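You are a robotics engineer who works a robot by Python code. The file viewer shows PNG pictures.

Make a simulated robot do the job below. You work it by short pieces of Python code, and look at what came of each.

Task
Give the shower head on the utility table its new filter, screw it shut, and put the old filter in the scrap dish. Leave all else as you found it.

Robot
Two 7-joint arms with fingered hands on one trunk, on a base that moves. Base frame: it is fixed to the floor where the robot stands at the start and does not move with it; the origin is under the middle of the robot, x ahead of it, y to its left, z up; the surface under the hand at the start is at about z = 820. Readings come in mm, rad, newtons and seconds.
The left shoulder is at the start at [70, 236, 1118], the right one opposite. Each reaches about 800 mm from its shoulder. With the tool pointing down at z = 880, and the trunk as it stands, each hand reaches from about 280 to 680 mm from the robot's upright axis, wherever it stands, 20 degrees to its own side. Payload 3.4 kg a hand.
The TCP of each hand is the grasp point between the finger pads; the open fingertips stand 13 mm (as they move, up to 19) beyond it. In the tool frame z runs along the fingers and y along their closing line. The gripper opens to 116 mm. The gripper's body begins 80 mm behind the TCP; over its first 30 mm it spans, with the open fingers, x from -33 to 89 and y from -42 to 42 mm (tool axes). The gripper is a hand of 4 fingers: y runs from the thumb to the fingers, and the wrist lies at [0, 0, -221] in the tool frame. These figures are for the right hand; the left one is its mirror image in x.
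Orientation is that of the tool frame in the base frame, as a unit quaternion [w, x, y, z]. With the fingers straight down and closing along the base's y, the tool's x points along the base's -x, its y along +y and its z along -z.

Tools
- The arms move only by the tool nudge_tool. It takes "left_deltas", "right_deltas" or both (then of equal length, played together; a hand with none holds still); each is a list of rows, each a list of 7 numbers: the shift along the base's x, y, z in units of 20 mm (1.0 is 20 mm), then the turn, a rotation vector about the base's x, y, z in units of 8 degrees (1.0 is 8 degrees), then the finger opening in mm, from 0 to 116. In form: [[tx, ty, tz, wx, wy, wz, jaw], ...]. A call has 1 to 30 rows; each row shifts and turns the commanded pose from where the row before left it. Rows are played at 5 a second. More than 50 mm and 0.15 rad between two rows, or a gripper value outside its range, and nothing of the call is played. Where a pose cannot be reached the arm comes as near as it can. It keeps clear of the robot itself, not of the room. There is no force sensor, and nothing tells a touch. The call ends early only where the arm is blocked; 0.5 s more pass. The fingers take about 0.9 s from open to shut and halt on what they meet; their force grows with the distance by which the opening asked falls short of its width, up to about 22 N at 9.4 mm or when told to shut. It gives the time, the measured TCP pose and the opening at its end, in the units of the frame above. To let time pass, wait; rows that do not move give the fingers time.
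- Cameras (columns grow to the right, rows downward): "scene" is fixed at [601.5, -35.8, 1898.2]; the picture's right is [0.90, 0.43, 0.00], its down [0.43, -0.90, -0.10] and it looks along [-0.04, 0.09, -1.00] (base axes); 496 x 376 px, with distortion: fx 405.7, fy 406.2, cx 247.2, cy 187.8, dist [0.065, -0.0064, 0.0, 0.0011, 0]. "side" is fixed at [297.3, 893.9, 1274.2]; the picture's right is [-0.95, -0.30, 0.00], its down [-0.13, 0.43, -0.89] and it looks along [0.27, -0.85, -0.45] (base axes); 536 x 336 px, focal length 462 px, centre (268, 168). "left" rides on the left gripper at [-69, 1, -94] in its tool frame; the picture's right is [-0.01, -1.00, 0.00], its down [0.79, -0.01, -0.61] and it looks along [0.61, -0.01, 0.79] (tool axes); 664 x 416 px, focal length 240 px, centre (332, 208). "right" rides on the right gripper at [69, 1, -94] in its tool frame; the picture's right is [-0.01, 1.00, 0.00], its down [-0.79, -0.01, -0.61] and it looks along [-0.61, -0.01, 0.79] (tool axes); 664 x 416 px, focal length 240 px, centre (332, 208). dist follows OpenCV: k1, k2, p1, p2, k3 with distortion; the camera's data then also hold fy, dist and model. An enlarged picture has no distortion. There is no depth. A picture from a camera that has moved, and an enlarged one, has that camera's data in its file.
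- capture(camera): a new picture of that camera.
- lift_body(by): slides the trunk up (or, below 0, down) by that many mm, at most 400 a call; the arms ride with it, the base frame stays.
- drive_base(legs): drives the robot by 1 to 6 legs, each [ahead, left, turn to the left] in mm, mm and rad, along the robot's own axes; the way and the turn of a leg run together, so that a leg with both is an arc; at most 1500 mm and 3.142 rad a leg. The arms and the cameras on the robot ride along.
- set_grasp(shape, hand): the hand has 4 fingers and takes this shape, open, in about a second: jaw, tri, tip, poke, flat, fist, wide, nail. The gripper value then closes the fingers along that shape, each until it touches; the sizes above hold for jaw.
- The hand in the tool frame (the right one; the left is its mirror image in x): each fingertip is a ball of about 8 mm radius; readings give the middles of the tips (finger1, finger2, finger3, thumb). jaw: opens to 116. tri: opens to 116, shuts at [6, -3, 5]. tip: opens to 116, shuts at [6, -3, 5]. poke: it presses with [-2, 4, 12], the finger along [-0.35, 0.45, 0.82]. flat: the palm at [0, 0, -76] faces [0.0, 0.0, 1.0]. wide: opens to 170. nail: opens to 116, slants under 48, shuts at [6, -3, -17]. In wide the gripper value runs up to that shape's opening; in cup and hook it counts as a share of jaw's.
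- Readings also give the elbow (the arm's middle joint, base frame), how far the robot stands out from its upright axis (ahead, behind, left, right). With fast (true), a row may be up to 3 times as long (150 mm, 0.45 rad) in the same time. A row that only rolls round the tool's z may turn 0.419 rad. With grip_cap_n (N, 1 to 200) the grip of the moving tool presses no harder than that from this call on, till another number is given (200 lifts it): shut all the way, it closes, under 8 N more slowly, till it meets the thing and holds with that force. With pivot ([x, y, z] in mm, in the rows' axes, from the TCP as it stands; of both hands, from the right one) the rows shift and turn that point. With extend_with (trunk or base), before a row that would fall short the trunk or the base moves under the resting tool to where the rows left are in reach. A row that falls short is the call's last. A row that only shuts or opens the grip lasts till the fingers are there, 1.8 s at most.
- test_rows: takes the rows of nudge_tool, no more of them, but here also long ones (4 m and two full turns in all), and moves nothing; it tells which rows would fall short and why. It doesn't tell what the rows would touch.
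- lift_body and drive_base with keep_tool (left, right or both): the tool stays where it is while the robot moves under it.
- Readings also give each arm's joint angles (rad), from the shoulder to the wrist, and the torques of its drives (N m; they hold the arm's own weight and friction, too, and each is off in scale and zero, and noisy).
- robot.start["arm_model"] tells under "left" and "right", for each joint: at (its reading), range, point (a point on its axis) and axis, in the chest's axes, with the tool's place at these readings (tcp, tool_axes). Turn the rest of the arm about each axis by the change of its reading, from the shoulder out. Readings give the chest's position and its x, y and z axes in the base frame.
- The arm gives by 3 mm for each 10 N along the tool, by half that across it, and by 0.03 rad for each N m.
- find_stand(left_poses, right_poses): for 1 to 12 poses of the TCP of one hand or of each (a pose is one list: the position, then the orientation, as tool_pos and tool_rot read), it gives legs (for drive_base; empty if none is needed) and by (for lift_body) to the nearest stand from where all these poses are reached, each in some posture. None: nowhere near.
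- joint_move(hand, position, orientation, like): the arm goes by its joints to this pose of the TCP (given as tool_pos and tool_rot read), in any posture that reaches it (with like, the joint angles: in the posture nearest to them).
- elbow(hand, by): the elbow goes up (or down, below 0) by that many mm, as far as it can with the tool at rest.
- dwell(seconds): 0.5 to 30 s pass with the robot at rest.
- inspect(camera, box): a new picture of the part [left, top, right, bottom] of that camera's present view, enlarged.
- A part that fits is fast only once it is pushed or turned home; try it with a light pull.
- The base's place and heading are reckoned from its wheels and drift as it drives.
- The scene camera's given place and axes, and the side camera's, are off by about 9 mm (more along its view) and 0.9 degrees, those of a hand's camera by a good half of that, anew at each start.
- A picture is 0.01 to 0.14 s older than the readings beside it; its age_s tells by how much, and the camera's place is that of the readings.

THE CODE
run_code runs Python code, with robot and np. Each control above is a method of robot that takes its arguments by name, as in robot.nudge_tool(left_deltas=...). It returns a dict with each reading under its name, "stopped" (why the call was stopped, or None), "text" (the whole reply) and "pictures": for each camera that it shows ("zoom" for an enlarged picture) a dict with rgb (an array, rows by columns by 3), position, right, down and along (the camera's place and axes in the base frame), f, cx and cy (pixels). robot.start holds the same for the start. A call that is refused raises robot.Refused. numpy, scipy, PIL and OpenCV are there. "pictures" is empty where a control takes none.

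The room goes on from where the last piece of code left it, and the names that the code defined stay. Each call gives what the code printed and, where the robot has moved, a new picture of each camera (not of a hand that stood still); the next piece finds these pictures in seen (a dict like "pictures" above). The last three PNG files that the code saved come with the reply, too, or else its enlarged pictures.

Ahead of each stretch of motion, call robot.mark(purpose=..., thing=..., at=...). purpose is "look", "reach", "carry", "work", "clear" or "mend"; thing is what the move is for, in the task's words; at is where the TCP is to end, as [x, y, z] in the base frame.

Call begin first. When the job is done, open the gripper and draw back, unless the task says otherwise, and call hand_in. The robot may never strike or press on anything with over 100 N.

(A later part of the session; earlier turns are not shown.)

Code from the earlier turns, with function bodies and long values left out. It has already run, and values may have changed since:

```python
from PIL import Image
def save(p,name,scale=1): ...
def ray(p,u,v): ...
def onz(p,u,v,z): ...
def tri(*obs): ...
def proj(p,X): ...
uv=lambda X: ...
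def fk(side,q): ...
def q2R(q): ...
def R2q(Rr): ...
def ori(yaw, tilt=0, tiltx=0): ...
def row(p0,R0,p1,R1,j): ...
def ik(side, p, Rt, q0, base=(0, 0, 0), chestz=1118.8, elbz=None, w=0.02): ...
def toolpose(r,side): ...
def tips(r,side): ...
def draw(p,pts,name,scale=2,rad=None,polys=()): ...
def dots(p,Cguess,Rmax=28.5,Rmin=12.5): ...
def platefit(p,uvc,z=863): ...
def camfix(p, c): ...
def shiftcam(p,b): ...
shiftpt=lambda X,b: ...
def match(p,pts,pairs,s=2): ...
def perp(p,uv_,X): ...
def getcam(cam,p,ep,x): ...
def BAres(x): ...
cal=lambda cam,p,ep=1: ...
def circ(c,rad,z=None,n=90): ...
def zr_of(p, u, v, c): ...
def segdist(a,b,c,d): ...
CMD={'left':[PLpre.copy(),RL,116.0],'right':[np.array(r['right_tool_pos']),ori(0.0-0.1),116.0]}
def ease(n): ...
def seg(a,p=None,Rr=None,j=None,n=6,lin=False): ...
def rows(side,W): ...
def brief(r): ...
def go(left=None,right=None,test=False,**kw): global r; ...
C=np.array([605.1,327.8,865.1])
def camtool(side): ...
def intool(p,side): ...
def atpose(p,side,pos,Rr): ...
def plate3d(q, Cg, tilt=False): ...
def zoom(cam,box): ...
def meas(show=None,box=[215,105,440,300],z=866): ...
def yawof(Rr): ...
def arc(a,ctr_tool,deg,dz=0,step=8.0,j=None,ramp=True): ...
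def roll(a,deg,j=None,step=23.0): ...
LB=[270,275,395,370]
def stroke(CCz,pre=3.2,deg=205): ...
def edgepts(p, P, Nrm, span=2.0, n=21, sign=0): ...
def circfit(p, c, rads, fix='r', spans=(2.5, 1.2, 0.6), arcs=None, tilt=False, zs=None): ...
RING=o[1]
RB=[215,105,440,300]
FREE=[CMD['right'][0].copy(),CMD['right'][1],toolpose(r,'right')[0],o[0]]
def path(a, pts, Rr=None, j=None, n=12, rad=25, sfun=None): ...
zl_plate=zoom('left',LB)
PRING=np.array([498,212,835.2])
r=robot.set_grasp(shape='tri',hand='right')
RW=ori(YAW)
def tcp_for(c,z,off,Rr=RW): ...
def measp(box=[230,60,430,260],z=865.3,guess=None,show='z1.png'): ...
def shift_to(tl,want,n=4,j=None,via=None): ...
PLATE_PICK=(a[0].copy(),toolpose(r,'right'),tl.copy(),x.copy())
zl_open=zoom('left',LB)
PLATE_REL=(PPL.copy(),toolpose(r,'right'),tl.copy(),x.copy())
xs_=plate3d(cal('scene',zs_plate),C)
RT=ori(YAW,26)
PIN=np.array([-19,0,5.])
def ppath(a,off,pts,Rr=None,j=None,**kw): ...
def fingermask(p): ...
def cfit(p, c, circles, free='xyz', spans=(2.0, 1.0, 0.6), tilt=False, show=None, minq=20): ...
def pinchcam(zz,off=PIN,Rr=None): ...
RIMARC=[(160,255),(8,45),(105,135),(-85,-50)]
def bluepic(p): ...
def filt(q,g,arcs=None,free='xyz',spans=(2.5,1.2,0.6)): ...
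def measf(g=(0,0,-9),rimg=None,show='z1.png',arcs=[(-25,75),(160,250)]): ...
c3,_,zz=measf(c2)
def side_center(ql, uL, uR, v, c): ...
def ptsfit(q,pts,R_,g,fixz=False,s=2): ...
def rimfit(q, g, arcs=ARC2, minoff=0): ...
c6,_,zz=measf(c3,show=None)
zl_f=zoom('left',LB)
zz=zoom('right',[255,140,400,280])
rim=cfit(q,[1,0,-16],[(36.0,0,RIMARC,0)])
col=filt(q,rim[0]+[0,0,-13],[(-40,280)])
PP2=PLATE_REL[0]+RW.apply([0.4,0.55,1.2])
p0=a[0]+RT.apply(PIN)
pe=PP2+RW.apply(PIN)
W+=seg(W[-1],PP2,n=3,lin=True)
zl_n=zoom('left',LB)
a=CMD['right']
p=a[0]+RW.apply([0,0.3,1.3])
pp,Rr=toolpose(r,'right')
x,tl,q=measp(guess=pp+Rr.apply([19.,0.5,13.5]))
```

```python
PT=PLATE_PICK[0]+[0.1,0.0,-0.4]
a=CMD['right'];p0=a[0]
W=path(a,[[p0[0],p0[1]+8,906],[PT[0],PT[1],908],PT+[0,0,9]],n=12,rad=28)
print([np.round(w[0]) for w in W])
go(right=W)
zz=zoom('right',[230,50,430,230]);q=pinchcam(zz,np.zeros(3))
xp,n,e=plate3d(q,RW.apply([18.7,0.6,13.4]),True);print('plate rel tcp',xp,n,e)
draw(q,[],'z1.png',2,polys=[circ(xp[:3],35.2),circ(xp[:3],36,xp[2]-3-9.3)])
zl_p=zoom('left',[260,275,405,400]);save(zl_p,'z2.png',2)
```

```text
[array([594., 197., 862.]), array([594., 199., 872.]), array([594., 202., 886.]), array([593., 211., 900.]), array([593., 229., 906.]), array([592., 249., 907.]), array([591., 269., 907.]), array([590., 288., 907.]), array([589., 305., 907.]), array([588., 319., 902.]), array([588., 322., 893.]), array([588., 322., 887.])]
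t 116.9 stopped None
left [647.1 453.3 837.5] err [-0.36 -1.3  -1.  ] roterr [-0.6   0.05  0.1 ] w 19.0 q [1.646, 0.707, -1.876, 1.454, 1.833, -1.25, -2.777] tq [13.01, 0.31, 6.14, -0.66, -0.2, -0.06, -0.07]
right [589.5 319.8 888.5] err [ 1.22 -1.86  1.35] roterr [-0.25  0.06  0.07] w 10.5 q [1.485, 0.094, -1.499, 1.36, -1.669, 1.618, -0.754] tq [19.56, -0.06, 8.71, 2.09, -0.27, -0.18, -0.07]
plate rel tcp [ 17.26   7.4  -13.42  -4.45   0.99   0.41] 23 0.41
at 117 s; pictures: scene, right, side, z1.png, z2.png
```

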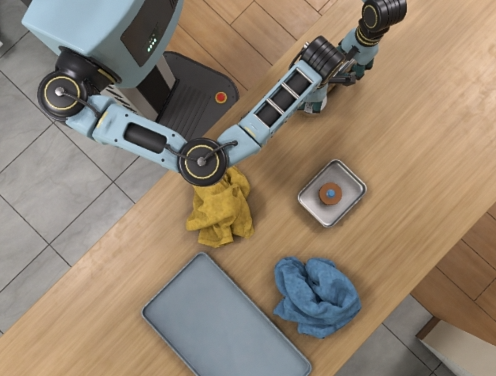

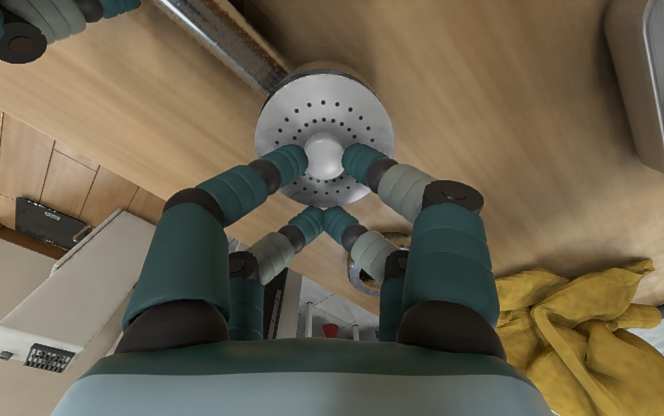

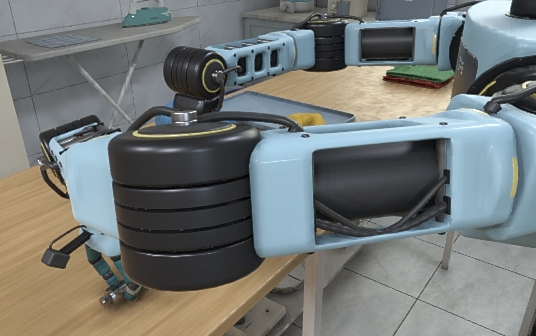

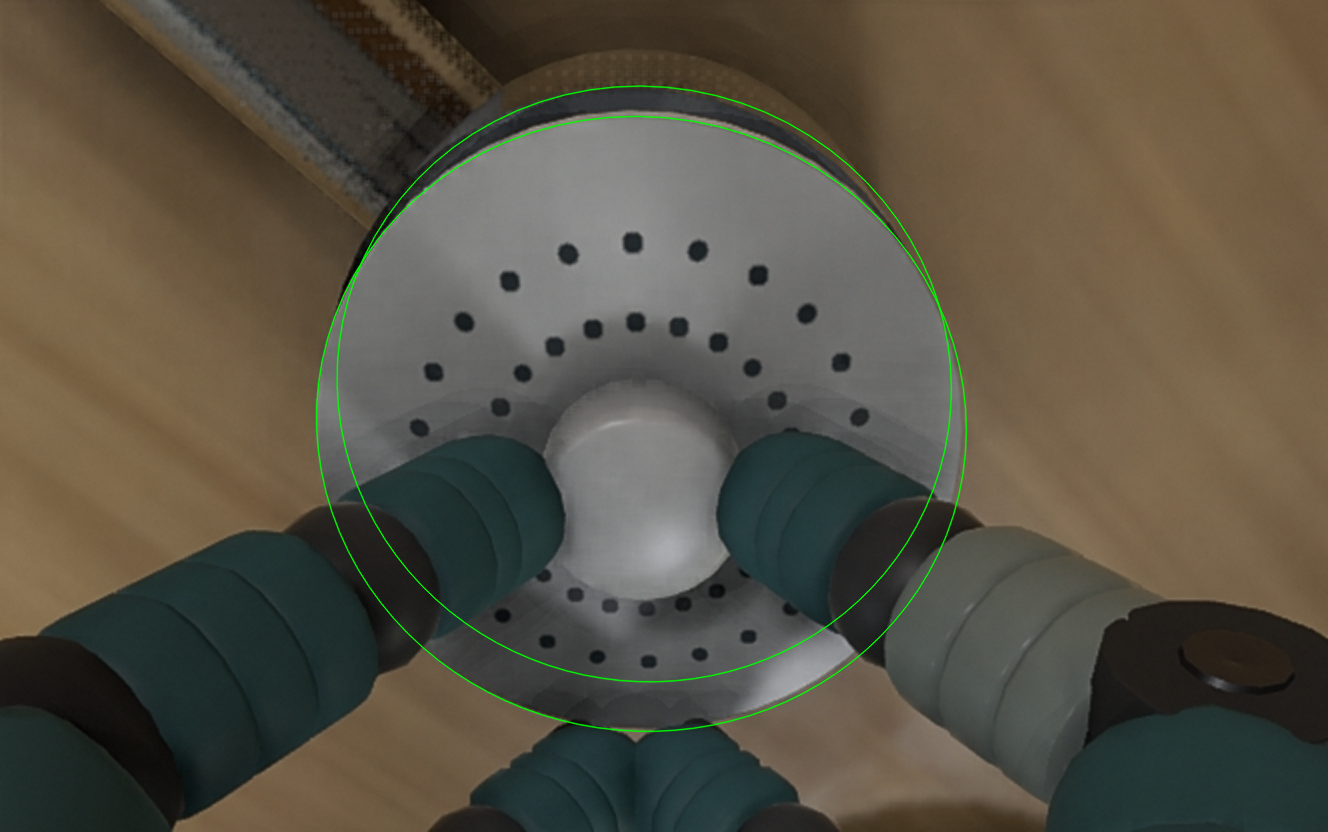

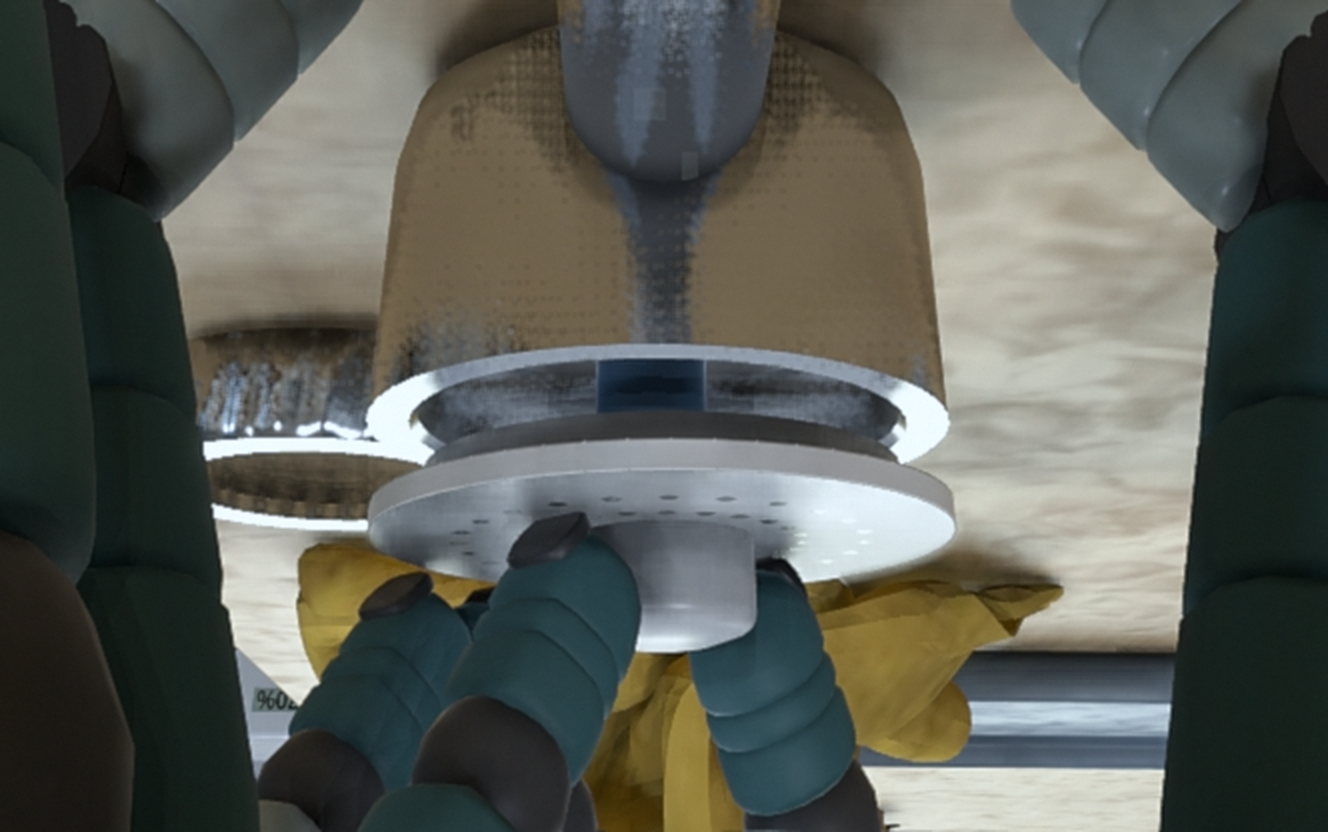

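```python
rim=rimfit(q,[xp[0],xp[1],xp[2]-12.6],arcs=[(-20,95)]);print(rim)
rim=cfit(q,[xp[0],xp[1],xp[2]-12.6],[(36,0,[(-15,45),(80,98)],1)],free='xy',spans=(1.5,0.8));print(rim,rim[0]-xp[:3])
draw(q,[],'z1.png',2,polys=cfit.polys)
```

```text
(array([ 16.67,   8.2 , -26.22]), 49, 0.05)
(array([ 16.63,   8.33, -26.02]), array([36.]), array([0., 0.]), 0.093, 31) [ -0.62   0.93 -12.6 ]
at 117 s; pictures: z1.png
```

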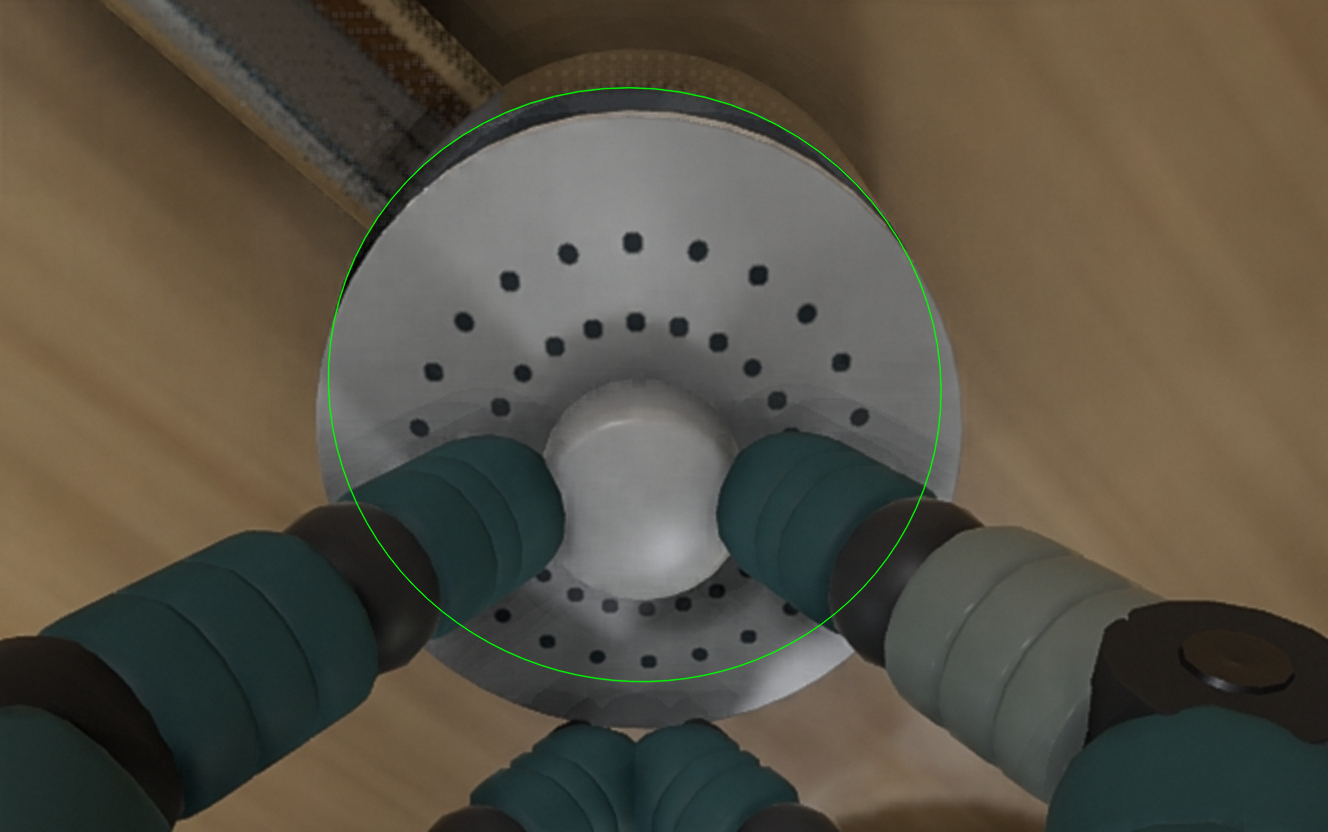

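```python
a=CMD['right']
W=seg(a,a[0]+[-0.3,0.75,-2.5],n=1,lin=True);W+=seg(W[-1],a[0]+[-0.2,0.75,-10.4],n=4,lin=True)
go(right=W)
pp,Rr=toolpose(r,'right');x,tl,q=measp(guess=pp+Rr.apply([19.,0.5,13.5]))
zl_p2=zoom('left',LB);Image.fromarray(np.vstack([zl_plate['rgb'][180:400],zl_p2['rgb'][180:400]])).resize((1328,880),Image.LANCZOS).save('z2.png')
```

```text
t 118.1 stopped None
left [646.6 453.5 837.6] err [-0.86 -1.1  -0.9 ] roterr [-0.53 -0.04  0.11] w 19.0 q [1.644, 0.705, -1.876, 1.452, 1.833, -1.248, -2.779] tq [12.99, -0.7, 6.47, -0.58, 0.01, -0.07, -0.12]
right [586.9 322.3 883. ] err [-1.18 -0.11  6.25] roterr [0.11 0.02 0.18] w 10.6 q [1.475, 0.094, -1.506, 1.36, -1.677, 1.602, -0.75] tq [14.2, -0.82, 4.84, 1.15, -0.29, -0.04, -0.17]
plate [604.06 329.51 869.45  -4.24   2.     2.44] n 25 0.38 | in tool [18.59  0.8  13.55]
at 118 s; pictures: scene, right, side, z1.png, z2.png
```

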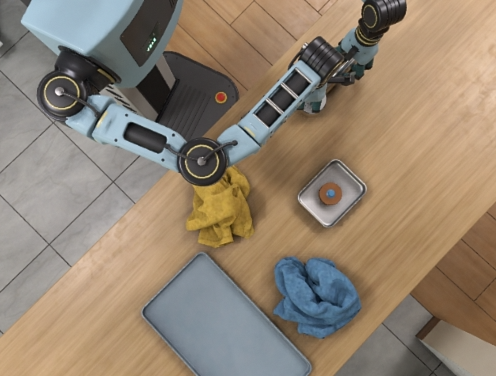

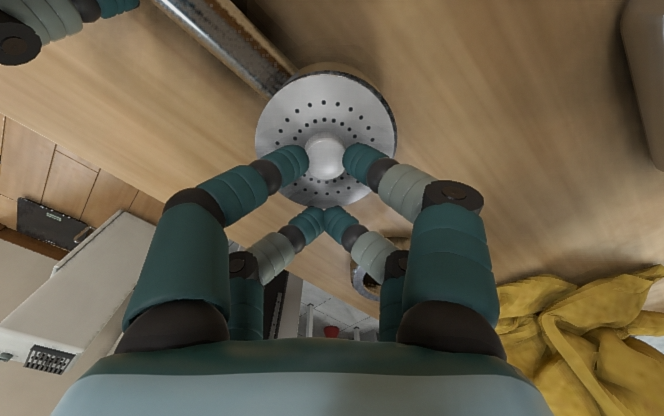

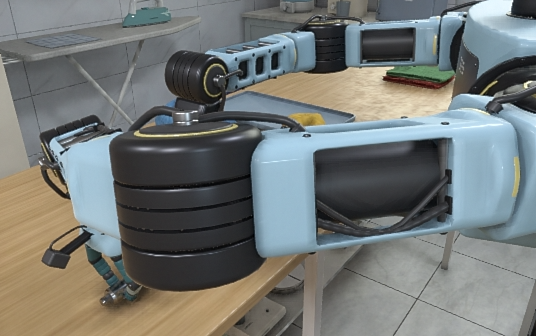

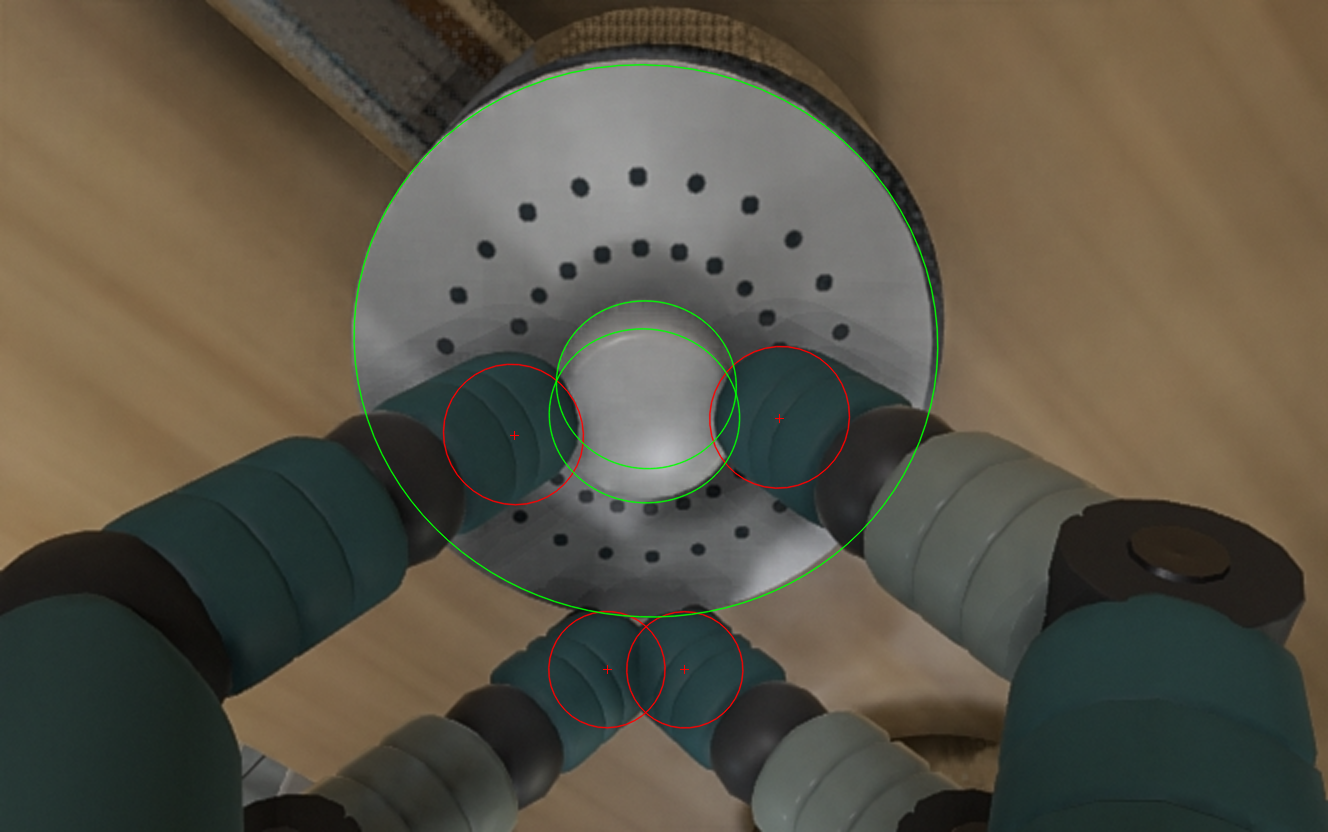

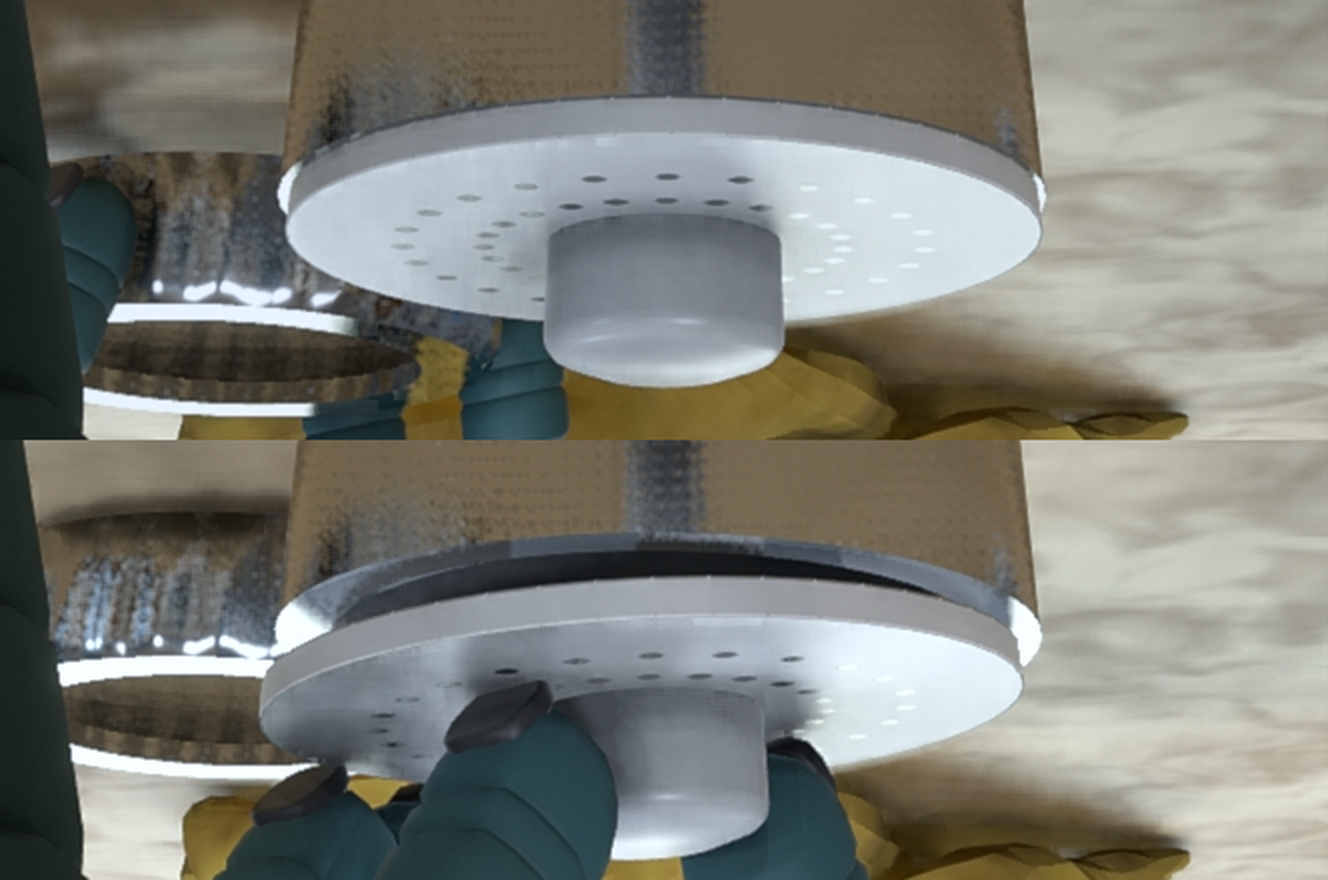

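```python
zz=zoom('right',[230,50,430,230]);q=pinchcam(zz,np.zeros(3))
xp,n,e=plate3d(q,RW.apply([18.7,0.6,13.4]),True);print('plate rel tcp',xp,n,e)
rim=rimfit(q,[xp[0]+1.5,xp[1]-1.5,xp[2]-7.2],arcs=[(-65,70)]);print(rim,rim[0]-xp[:3])
draw(q,[],'z1.png',2,polys=[circ(rim[0],36)])
```

```text
plate rel tcp [ 17.19   7.1  -13.62  -4.35   1.83   2.46] 28 0.37
(array([ 17.82,   6.15, -18.94]), 61, 0.03) [ 0.63 -0.94 -5.33]
at 118 s; pictures: z1.png
```

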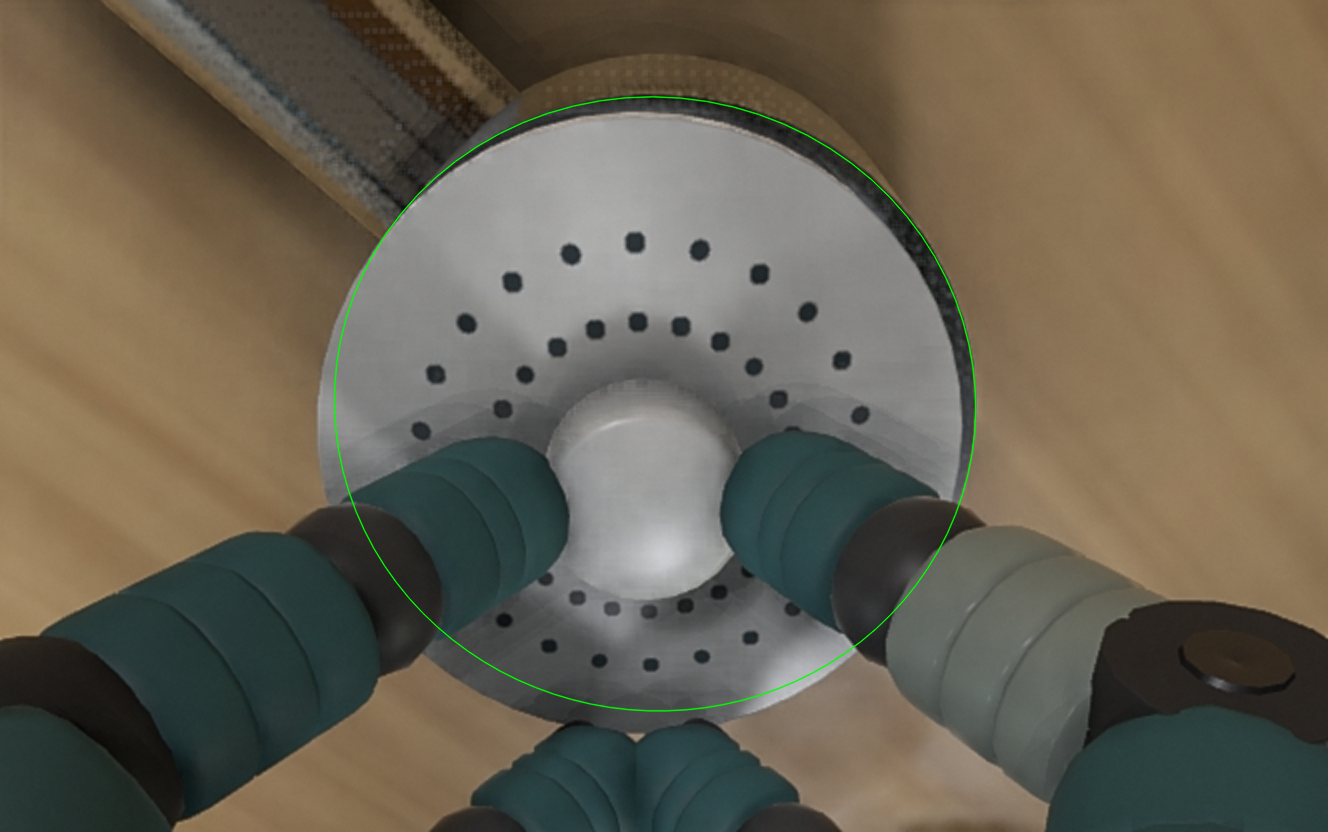

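```python
robot.mark(purpose='mend',thing='spray plate',at=PLATE_PICK[0].tolist())
a=CMD['right']
W=seg(a,a[0]+[0.3,-0.3,4.3],n=1,lin=True);W+=seg(W[-1],a[0]+[1.2,-1.0,4.3],n=2,lin=True)
go(right=W)
def plate_rim(dz=-5):
    zz=zoom('right',[230,50,430,230]);q=pinchcam(zz,np.zeros(3))
    xp,n,e=plate3d(q,RW.apply([18.7,0.6,13.4]),True);print('plate rel tcp',xp,n,e)
    try:
        rim=rimfit(q,[xp[0],xp[1],xp[2]+dz],arcs=[(-50,90)]);print(rim,rim[0]-xp[:3])
    except Exception as e: print(e)
    save(zz,'z1.png',1.5)
    zl_p2=zoom('left',LB);Image.fromarray(np.vstack([zl_plate['rgb'][180:400],zl_p2['rgb'][180:400]])).resize((1328,880),Image.LANCZOS).save('z2.png')
plate_rim()
```

```text
t 118.8 stopped None
left [647.3 453.3 837.4] err [-0.16 -1.3  -1.1 ] roterr [-0.6   0.05  0.1 ] w 19.0 q [1.646, 0.705, -1.876, 1.454, 1.833, -1.25, -2.779] tq [13.39, 0.28, 6.12, -0.35, -0.15, -0.05, -0.04]
right [587.6 320.8 881. ] err [-1.68 -0.61 -0.05] roterr [-0.02  0.11  0.18] w 10.4 q [1.477, 0.093, -1.506, 1.351, -1.676, 1.606, -0.759] tq [21.01, -0.91, 8.47, 2.08, -0.33, -0.12, -0.06]
plate rel tcp [ 17.06   7.34 -13.77  -4.2    1.72   1.21] 25 0.4
(array([ 16.07,   7.18, -18.27]), 61, 0.03) [-1.   -0.16 -4.5 ]
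at 119 s; pictures: scene, side, z1.png, z2.png
```

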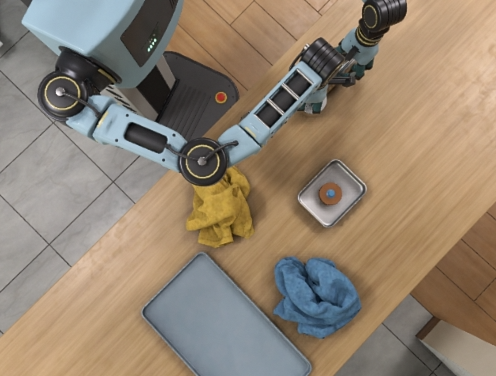

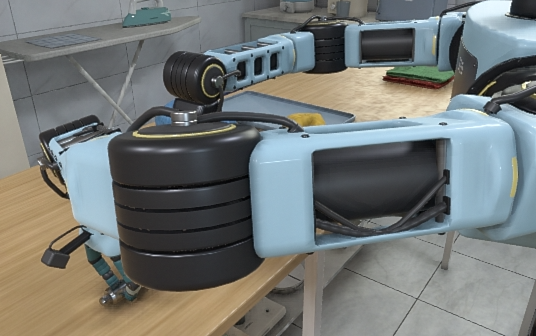

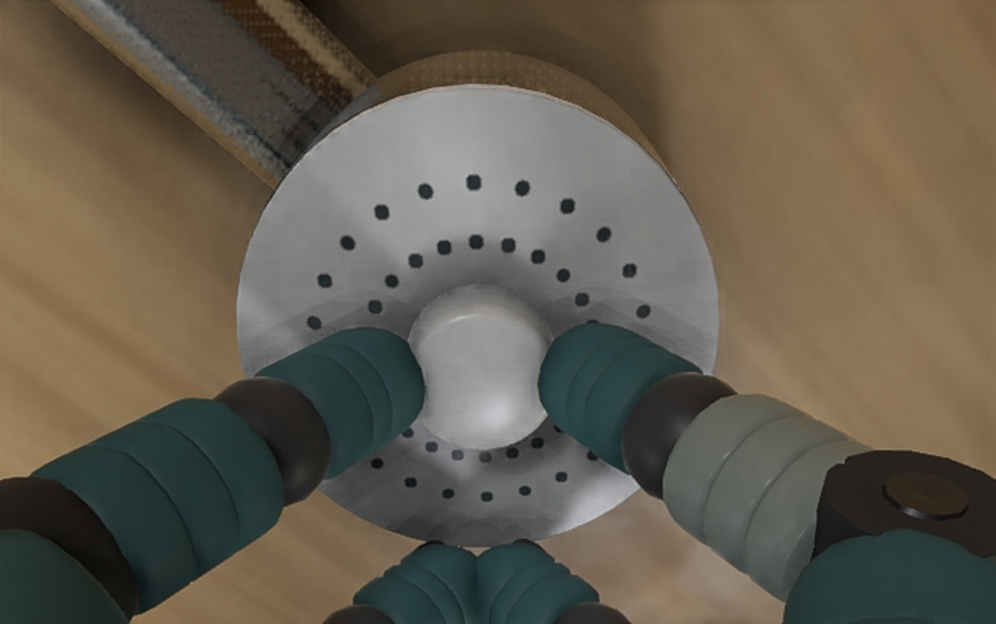

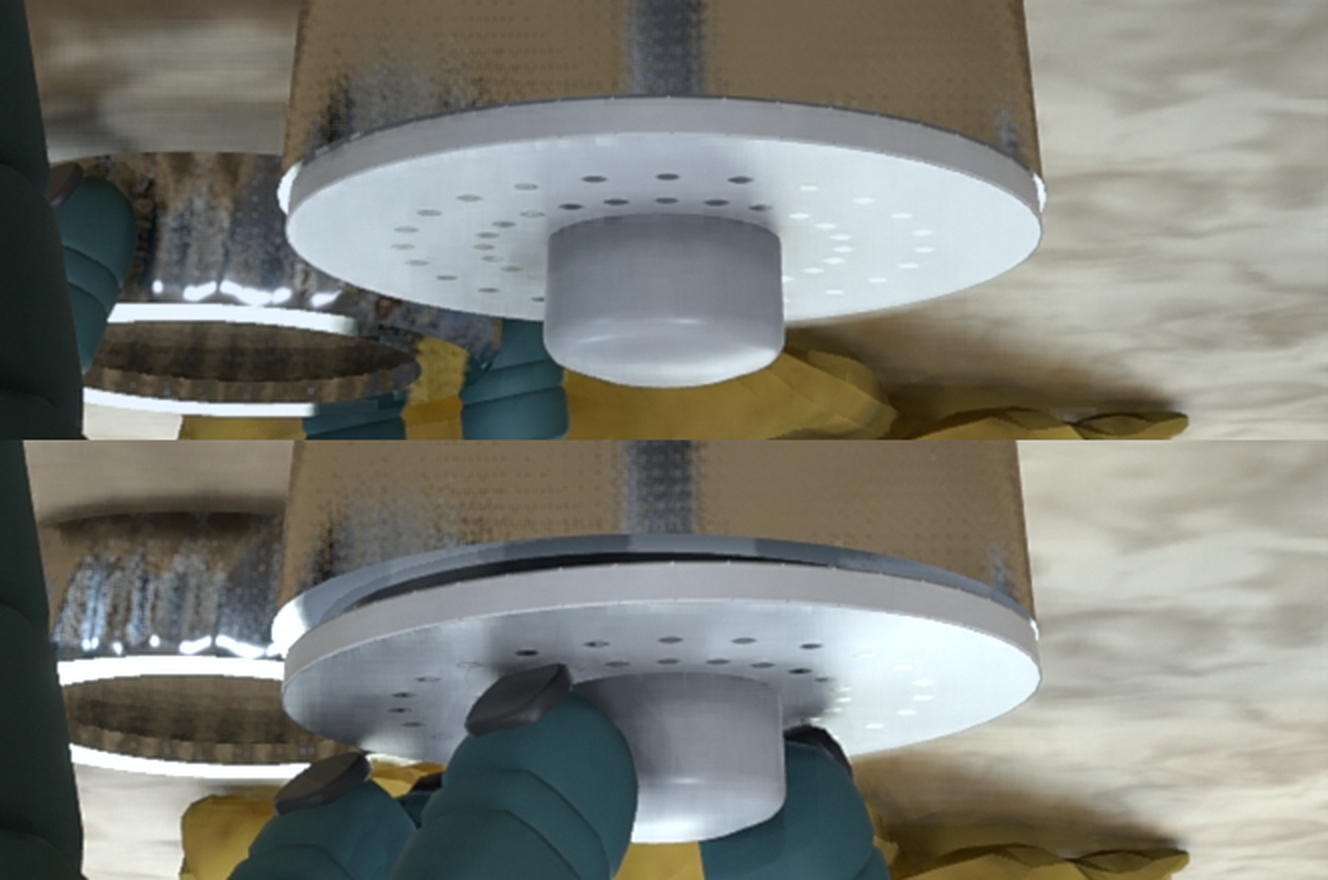

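```python
robot.mark(purpose='carry',thing='spray plate',at=PLATE_PICK[0].tolist())
a=CMD['right']
go(right=seg(a,a[0]+[-0.4,0,-3.0],n=2,lin=True))
plate_rim(-3.2)
```

```text
t 119.7 stopped None
left [646.9 453.4 837.6] err [-0.56 -1.2  -0.9 ] roterr [-0.53 -0.04  0.11] w 19.0 q [1.646, 0.707, -1.876, 1.454, 1.833, -1.25, -2.779] tq [12.73, -0.58, 6.36, -0.71, -0.06, -0.05, -0.08]
right [588.2 321.  878.2] err [-0.68 -0.41  0.15] roterr [-0.11 -0.02  0.29] w 10.4 q [1.473, 0.093, -1.511, 1.354, -1.681, 1.6, -0.756] tq [18.03, -0.14, 7.36, 1.17, -0.23, -0.19, -0.18]
plate rel tcp [ 17.21   7.32 -13.59  -4.12   0.53   0.27] 25 0.36
(array([ 16.39,   7.31, -17.05]), 61, 0.07) [-0.83 -0.01 -3.46]
at 120 s; pictures: scene, side, z1.png, z2.png
```

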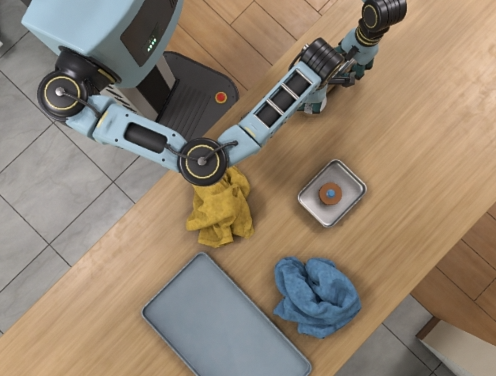

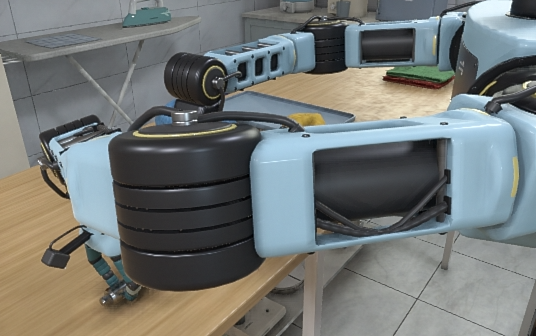

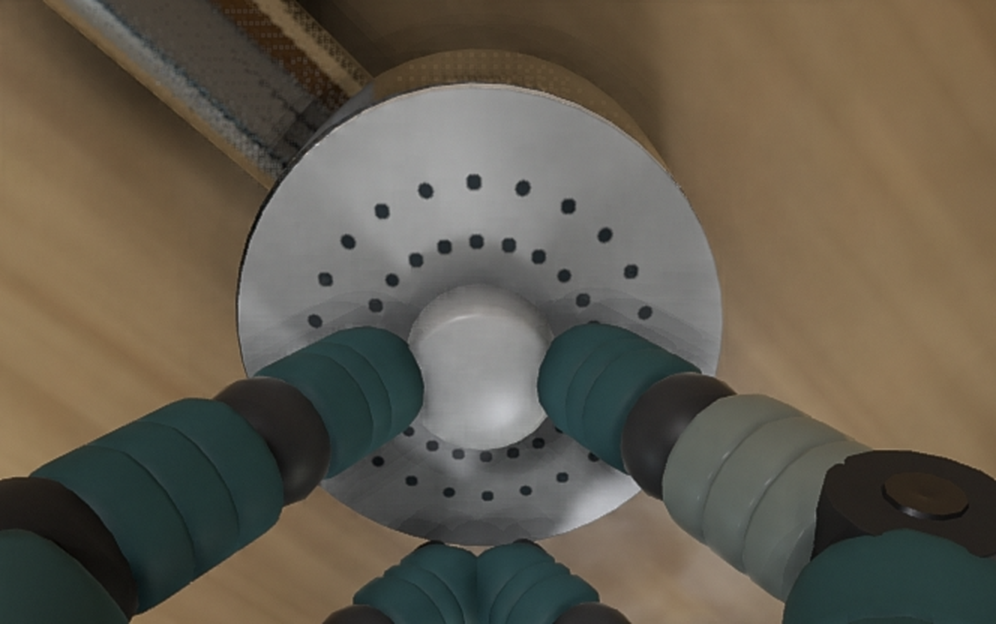

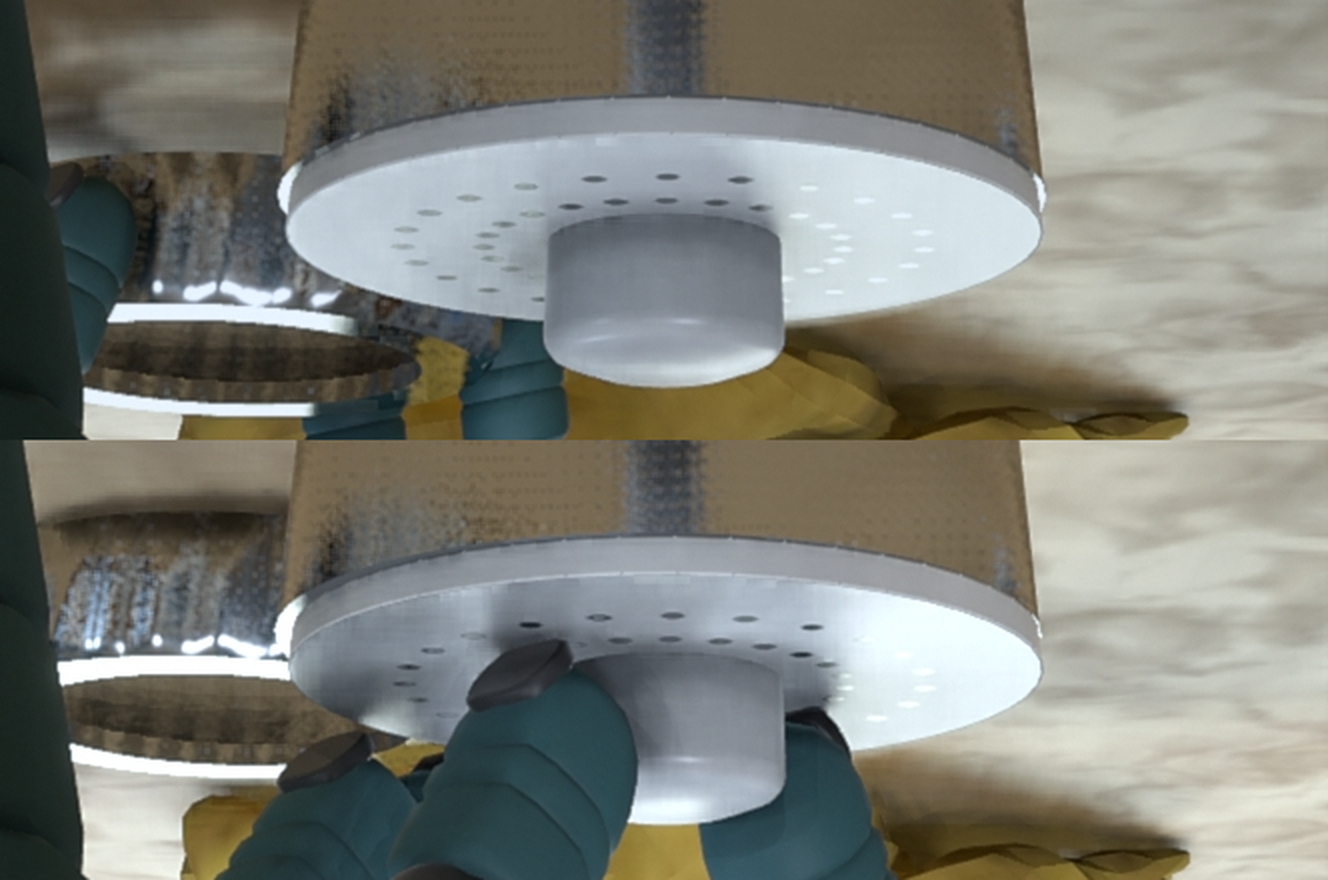

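```python
a=CMD['right']
robot.mark(purpose='clear',thing='spray plate',at=[560,290,912])
W=[[a[0],RW,34]]
W+=path(W[-1],[a[0]+[0,0,26],[555,285,912]],n=6,rad=15,j=60)
go(right=W)
PG=PRING+RW.apply([1.1,0.5,0])+[0,0,0.3]
robot.mark(purpose='reach',thing='shower head face ring',at=PG.tolist())
r=robot.set_grasp(shape='jaw',hand='right');CMD['right'][2]=116
W=path(CMD['right'],[[PG[0],PG[1],900],PG+[0,0,12]],n=8,rad=35,j=98)
W+=seg(W[-1],PG,n=3,lin=True,j=96)
go(right=W)
zr_c=zoom('right',RB);qt=intool(zr_c,'right');o=circfit(qt,[0,0,-2.5],RING,tilt=True);print(o)
draw(qt,[],'z1.png',1.5,polys=[circ(o[0],RING[0]),circ(o[0],RING[1])])
zs_p=zoom('scene',[285,75,345,125]);save(zs_p,'z2.png',2)
zl_p3=zoom('left',LB);Image.fromarray(np.vstack([zl_plate['rgb'][180:400],zl_p3['rgb'][180:400]])).resize((1328,880),Image.LANCZOS).save('z3.png')
```

```text
t 122.8 stopped None
left [647.2 453.5 837.6] err [-0.26 -1.1  -0.9 ] roterr [-0.61 -0.09  0.37] w 19.0 q [1.646, 0.707, -1.876, 1.454, 1.833, -1.25, -2.777] tq [13.04, -0.86, 6.15, -0.19, -0.04, -0.1, -0.1]
right [554.2 285.9 913.7] err [-0.8  0.9  1.7] roterr [ 0.02 -0.11  0.29] w 59.4 q [1.511, 0.264, -1.461, 1.637, -1.625, 1.669, -0.646] tq [18.61, -0.56, 9.04, 0.95, -0.15, -0.06, -0.2]
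t 126.2 stopped None
left [647.2 453.1 837.6] err [-0.26 -1.5  -0.9 ] roterr [-0.61 -0.09  0.37] w 19.0 q [1.642, 0.705, -1.878, 1.45, 1.831, -1.244, -2.779] tq [12.92, -0.49, 6.21, -0.27, 0.01, -0.07, -0.1]
right [499.  212.1 835.9] err [-0.21  0.09  0.4 ] roterr [-0.14  0.09  0.29] w 98.3 q [1.372, 0.569, -1.583, 2.012, -1.773, 1.538, -0.565] tq [15.95, -0.2, 8.37, 2.56, -0.3, -0.16, -0.11]
(array([-1.85, -0.14, -2.83]), array([38.96, 29.99]), array([ 0.1 , -0.07]), 0.054)
at 126 s; pictures: scene, right, side, z1.png, z2.png, z3.png
```

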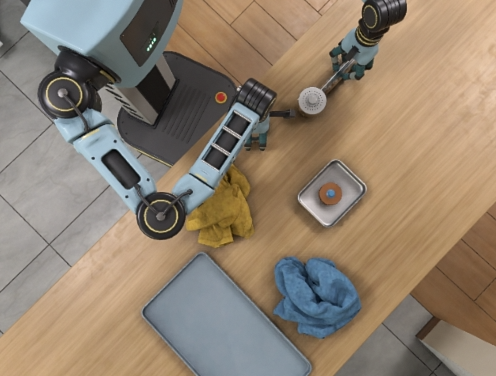

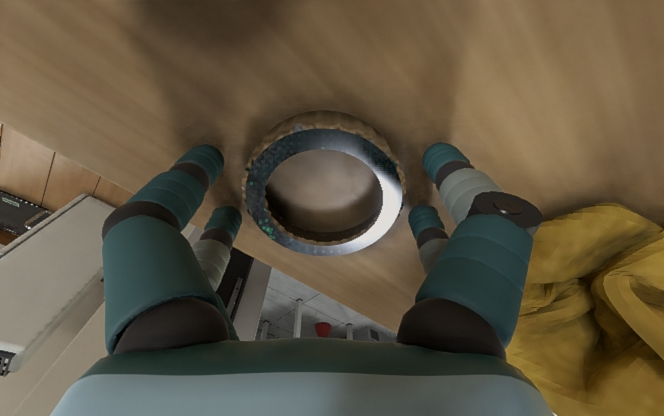

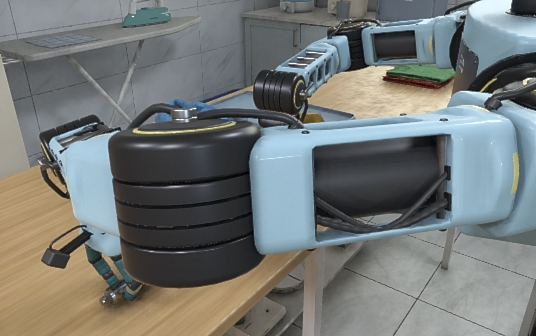

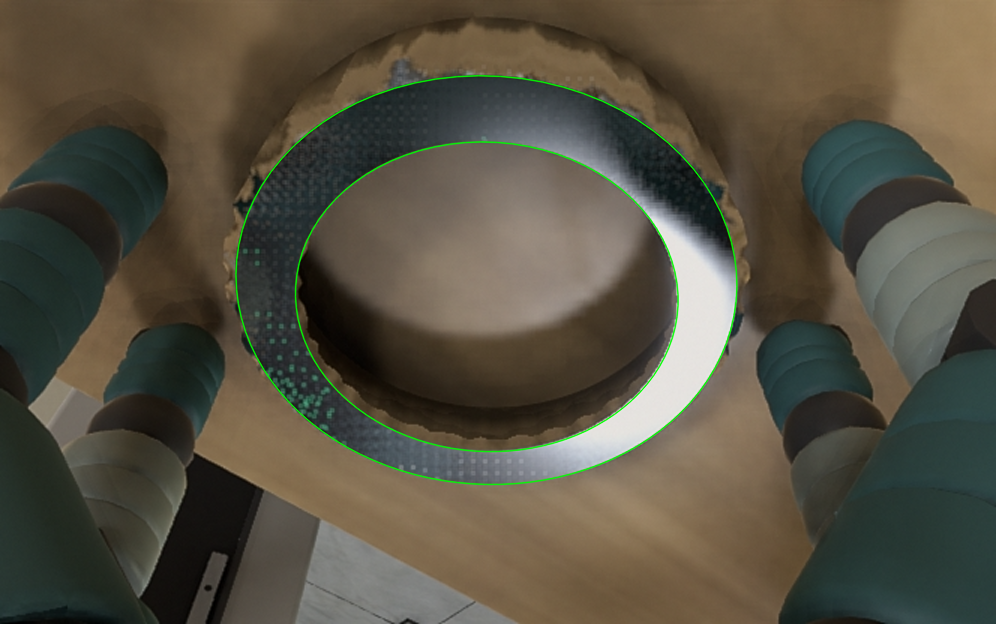

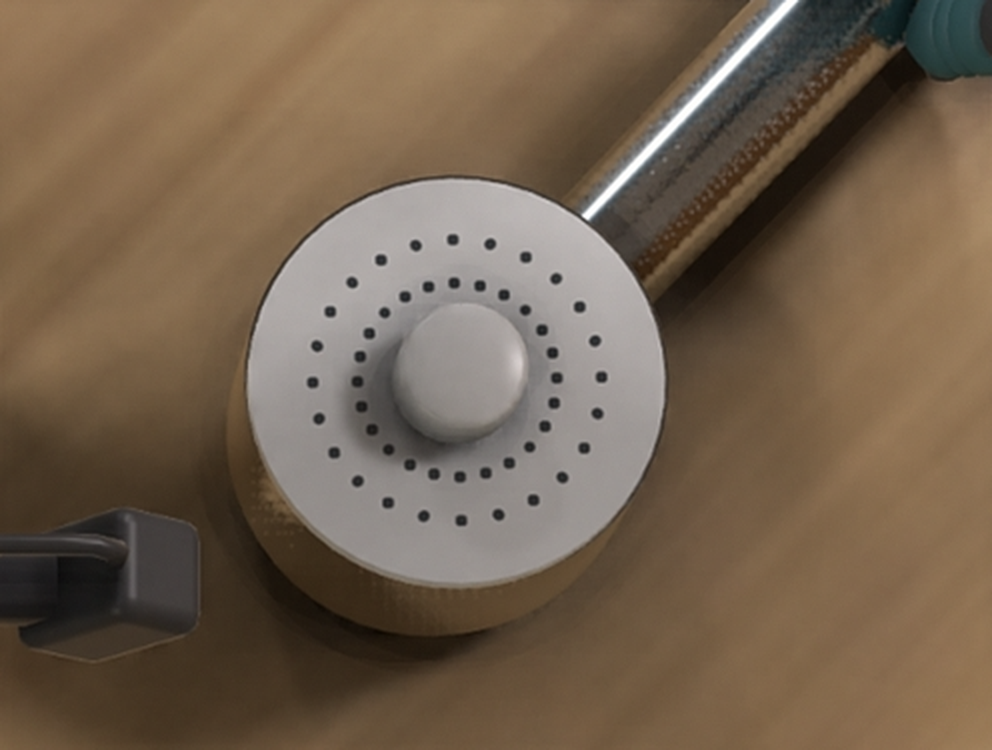

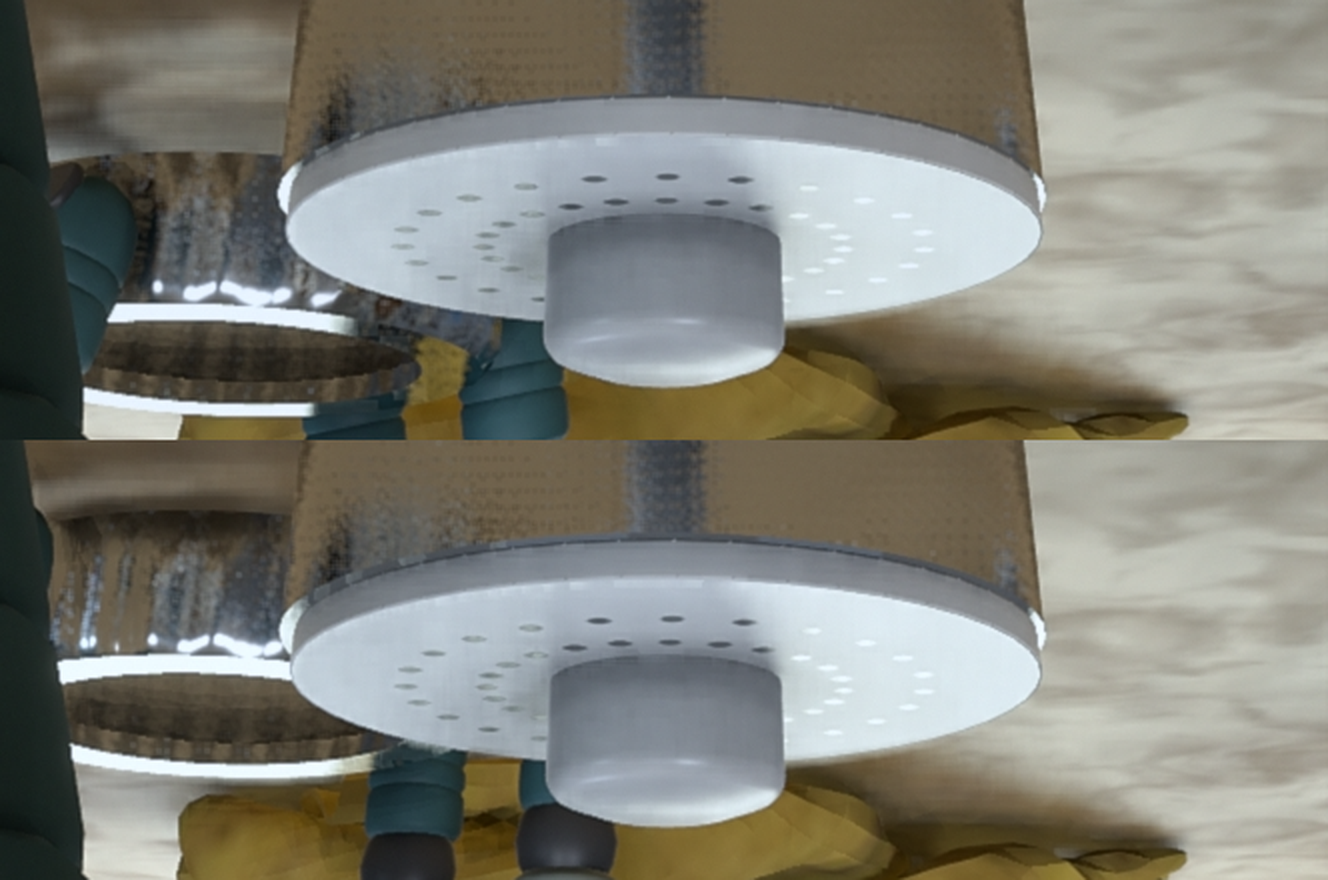

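```python
qs=cal('scene',zs_p);xs2=plate3d(qs,C);print('scene plate now',xs2,'before',xs_[0])
a=CMD['right'];p=a[0]+RW.apply([-1.6,-0.1,0])+[0,0,0.3]
go(right=[[p,RW,96],[p,RW,96],[p,RW,0],[p,RW,0],[p,RW,0]],grip_cap_n=200)
print(r['right_fingertips'])
zr_c=zoom('right',RB);qt=intool(zr_c,'right');o=circfit(qt,[0,0,-2.5],RING,tilt=True);print(o);RIN=o[0]
print(FREE)
```

```text
scene plate now (array([604.72, 325.47, 866.03,  -3.76]), 47, 0.18) before [604.87 327.04 865.6   -3.24]
t 129.0 stopped None
left [647.  452.9 837.6] err [-0.46 -1.7  -0.9 ] roterr [-0.53 -0.03  0.27] w 18.7 q [1.641, 0.705, -1.878, 1.45, 1.831, -1.244, -2.78] tq [12.91, -0.32, 6.3, -0.56, -0.09, -0.04, -0.06]
right [497.3 209.5 835. ] err [-0.42 -1.93 -0.8 ] roterr [-0.14  0.09  0.29] w 67.6 q [1.372, 0.574, -1.583, 2.021, -1.775, 1.538, -0.56] tq [16.44, -0.77, 8.54, 2.18, -0.22, -0.12, -0.14]
[[19.5, 41.0, 4.2], [-19.1, 41.1, 4.1], [-19.0, -42.4, 4.6], [18.9, -41.0, 4.6]]
(array([ 0.03, -0.05, -2.63]), array([38.96, 29.99]), array([ 0.24, -0.21]), 0.071)
[array([605.9, 329.1, 872.4]), Rotation.from_matrix(array([[ 0.91,  0.42, -0.  ],
                            [ 0.42, -0.91,  0.  ],
                            [ 0.  , -0.  , -1.  ]])), array([604. , 328.2, 871.7]), array([ 0.86,  0.31, -2.02])]
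at 129 s; pictures: scene, right, side, 207_zoom.png
```

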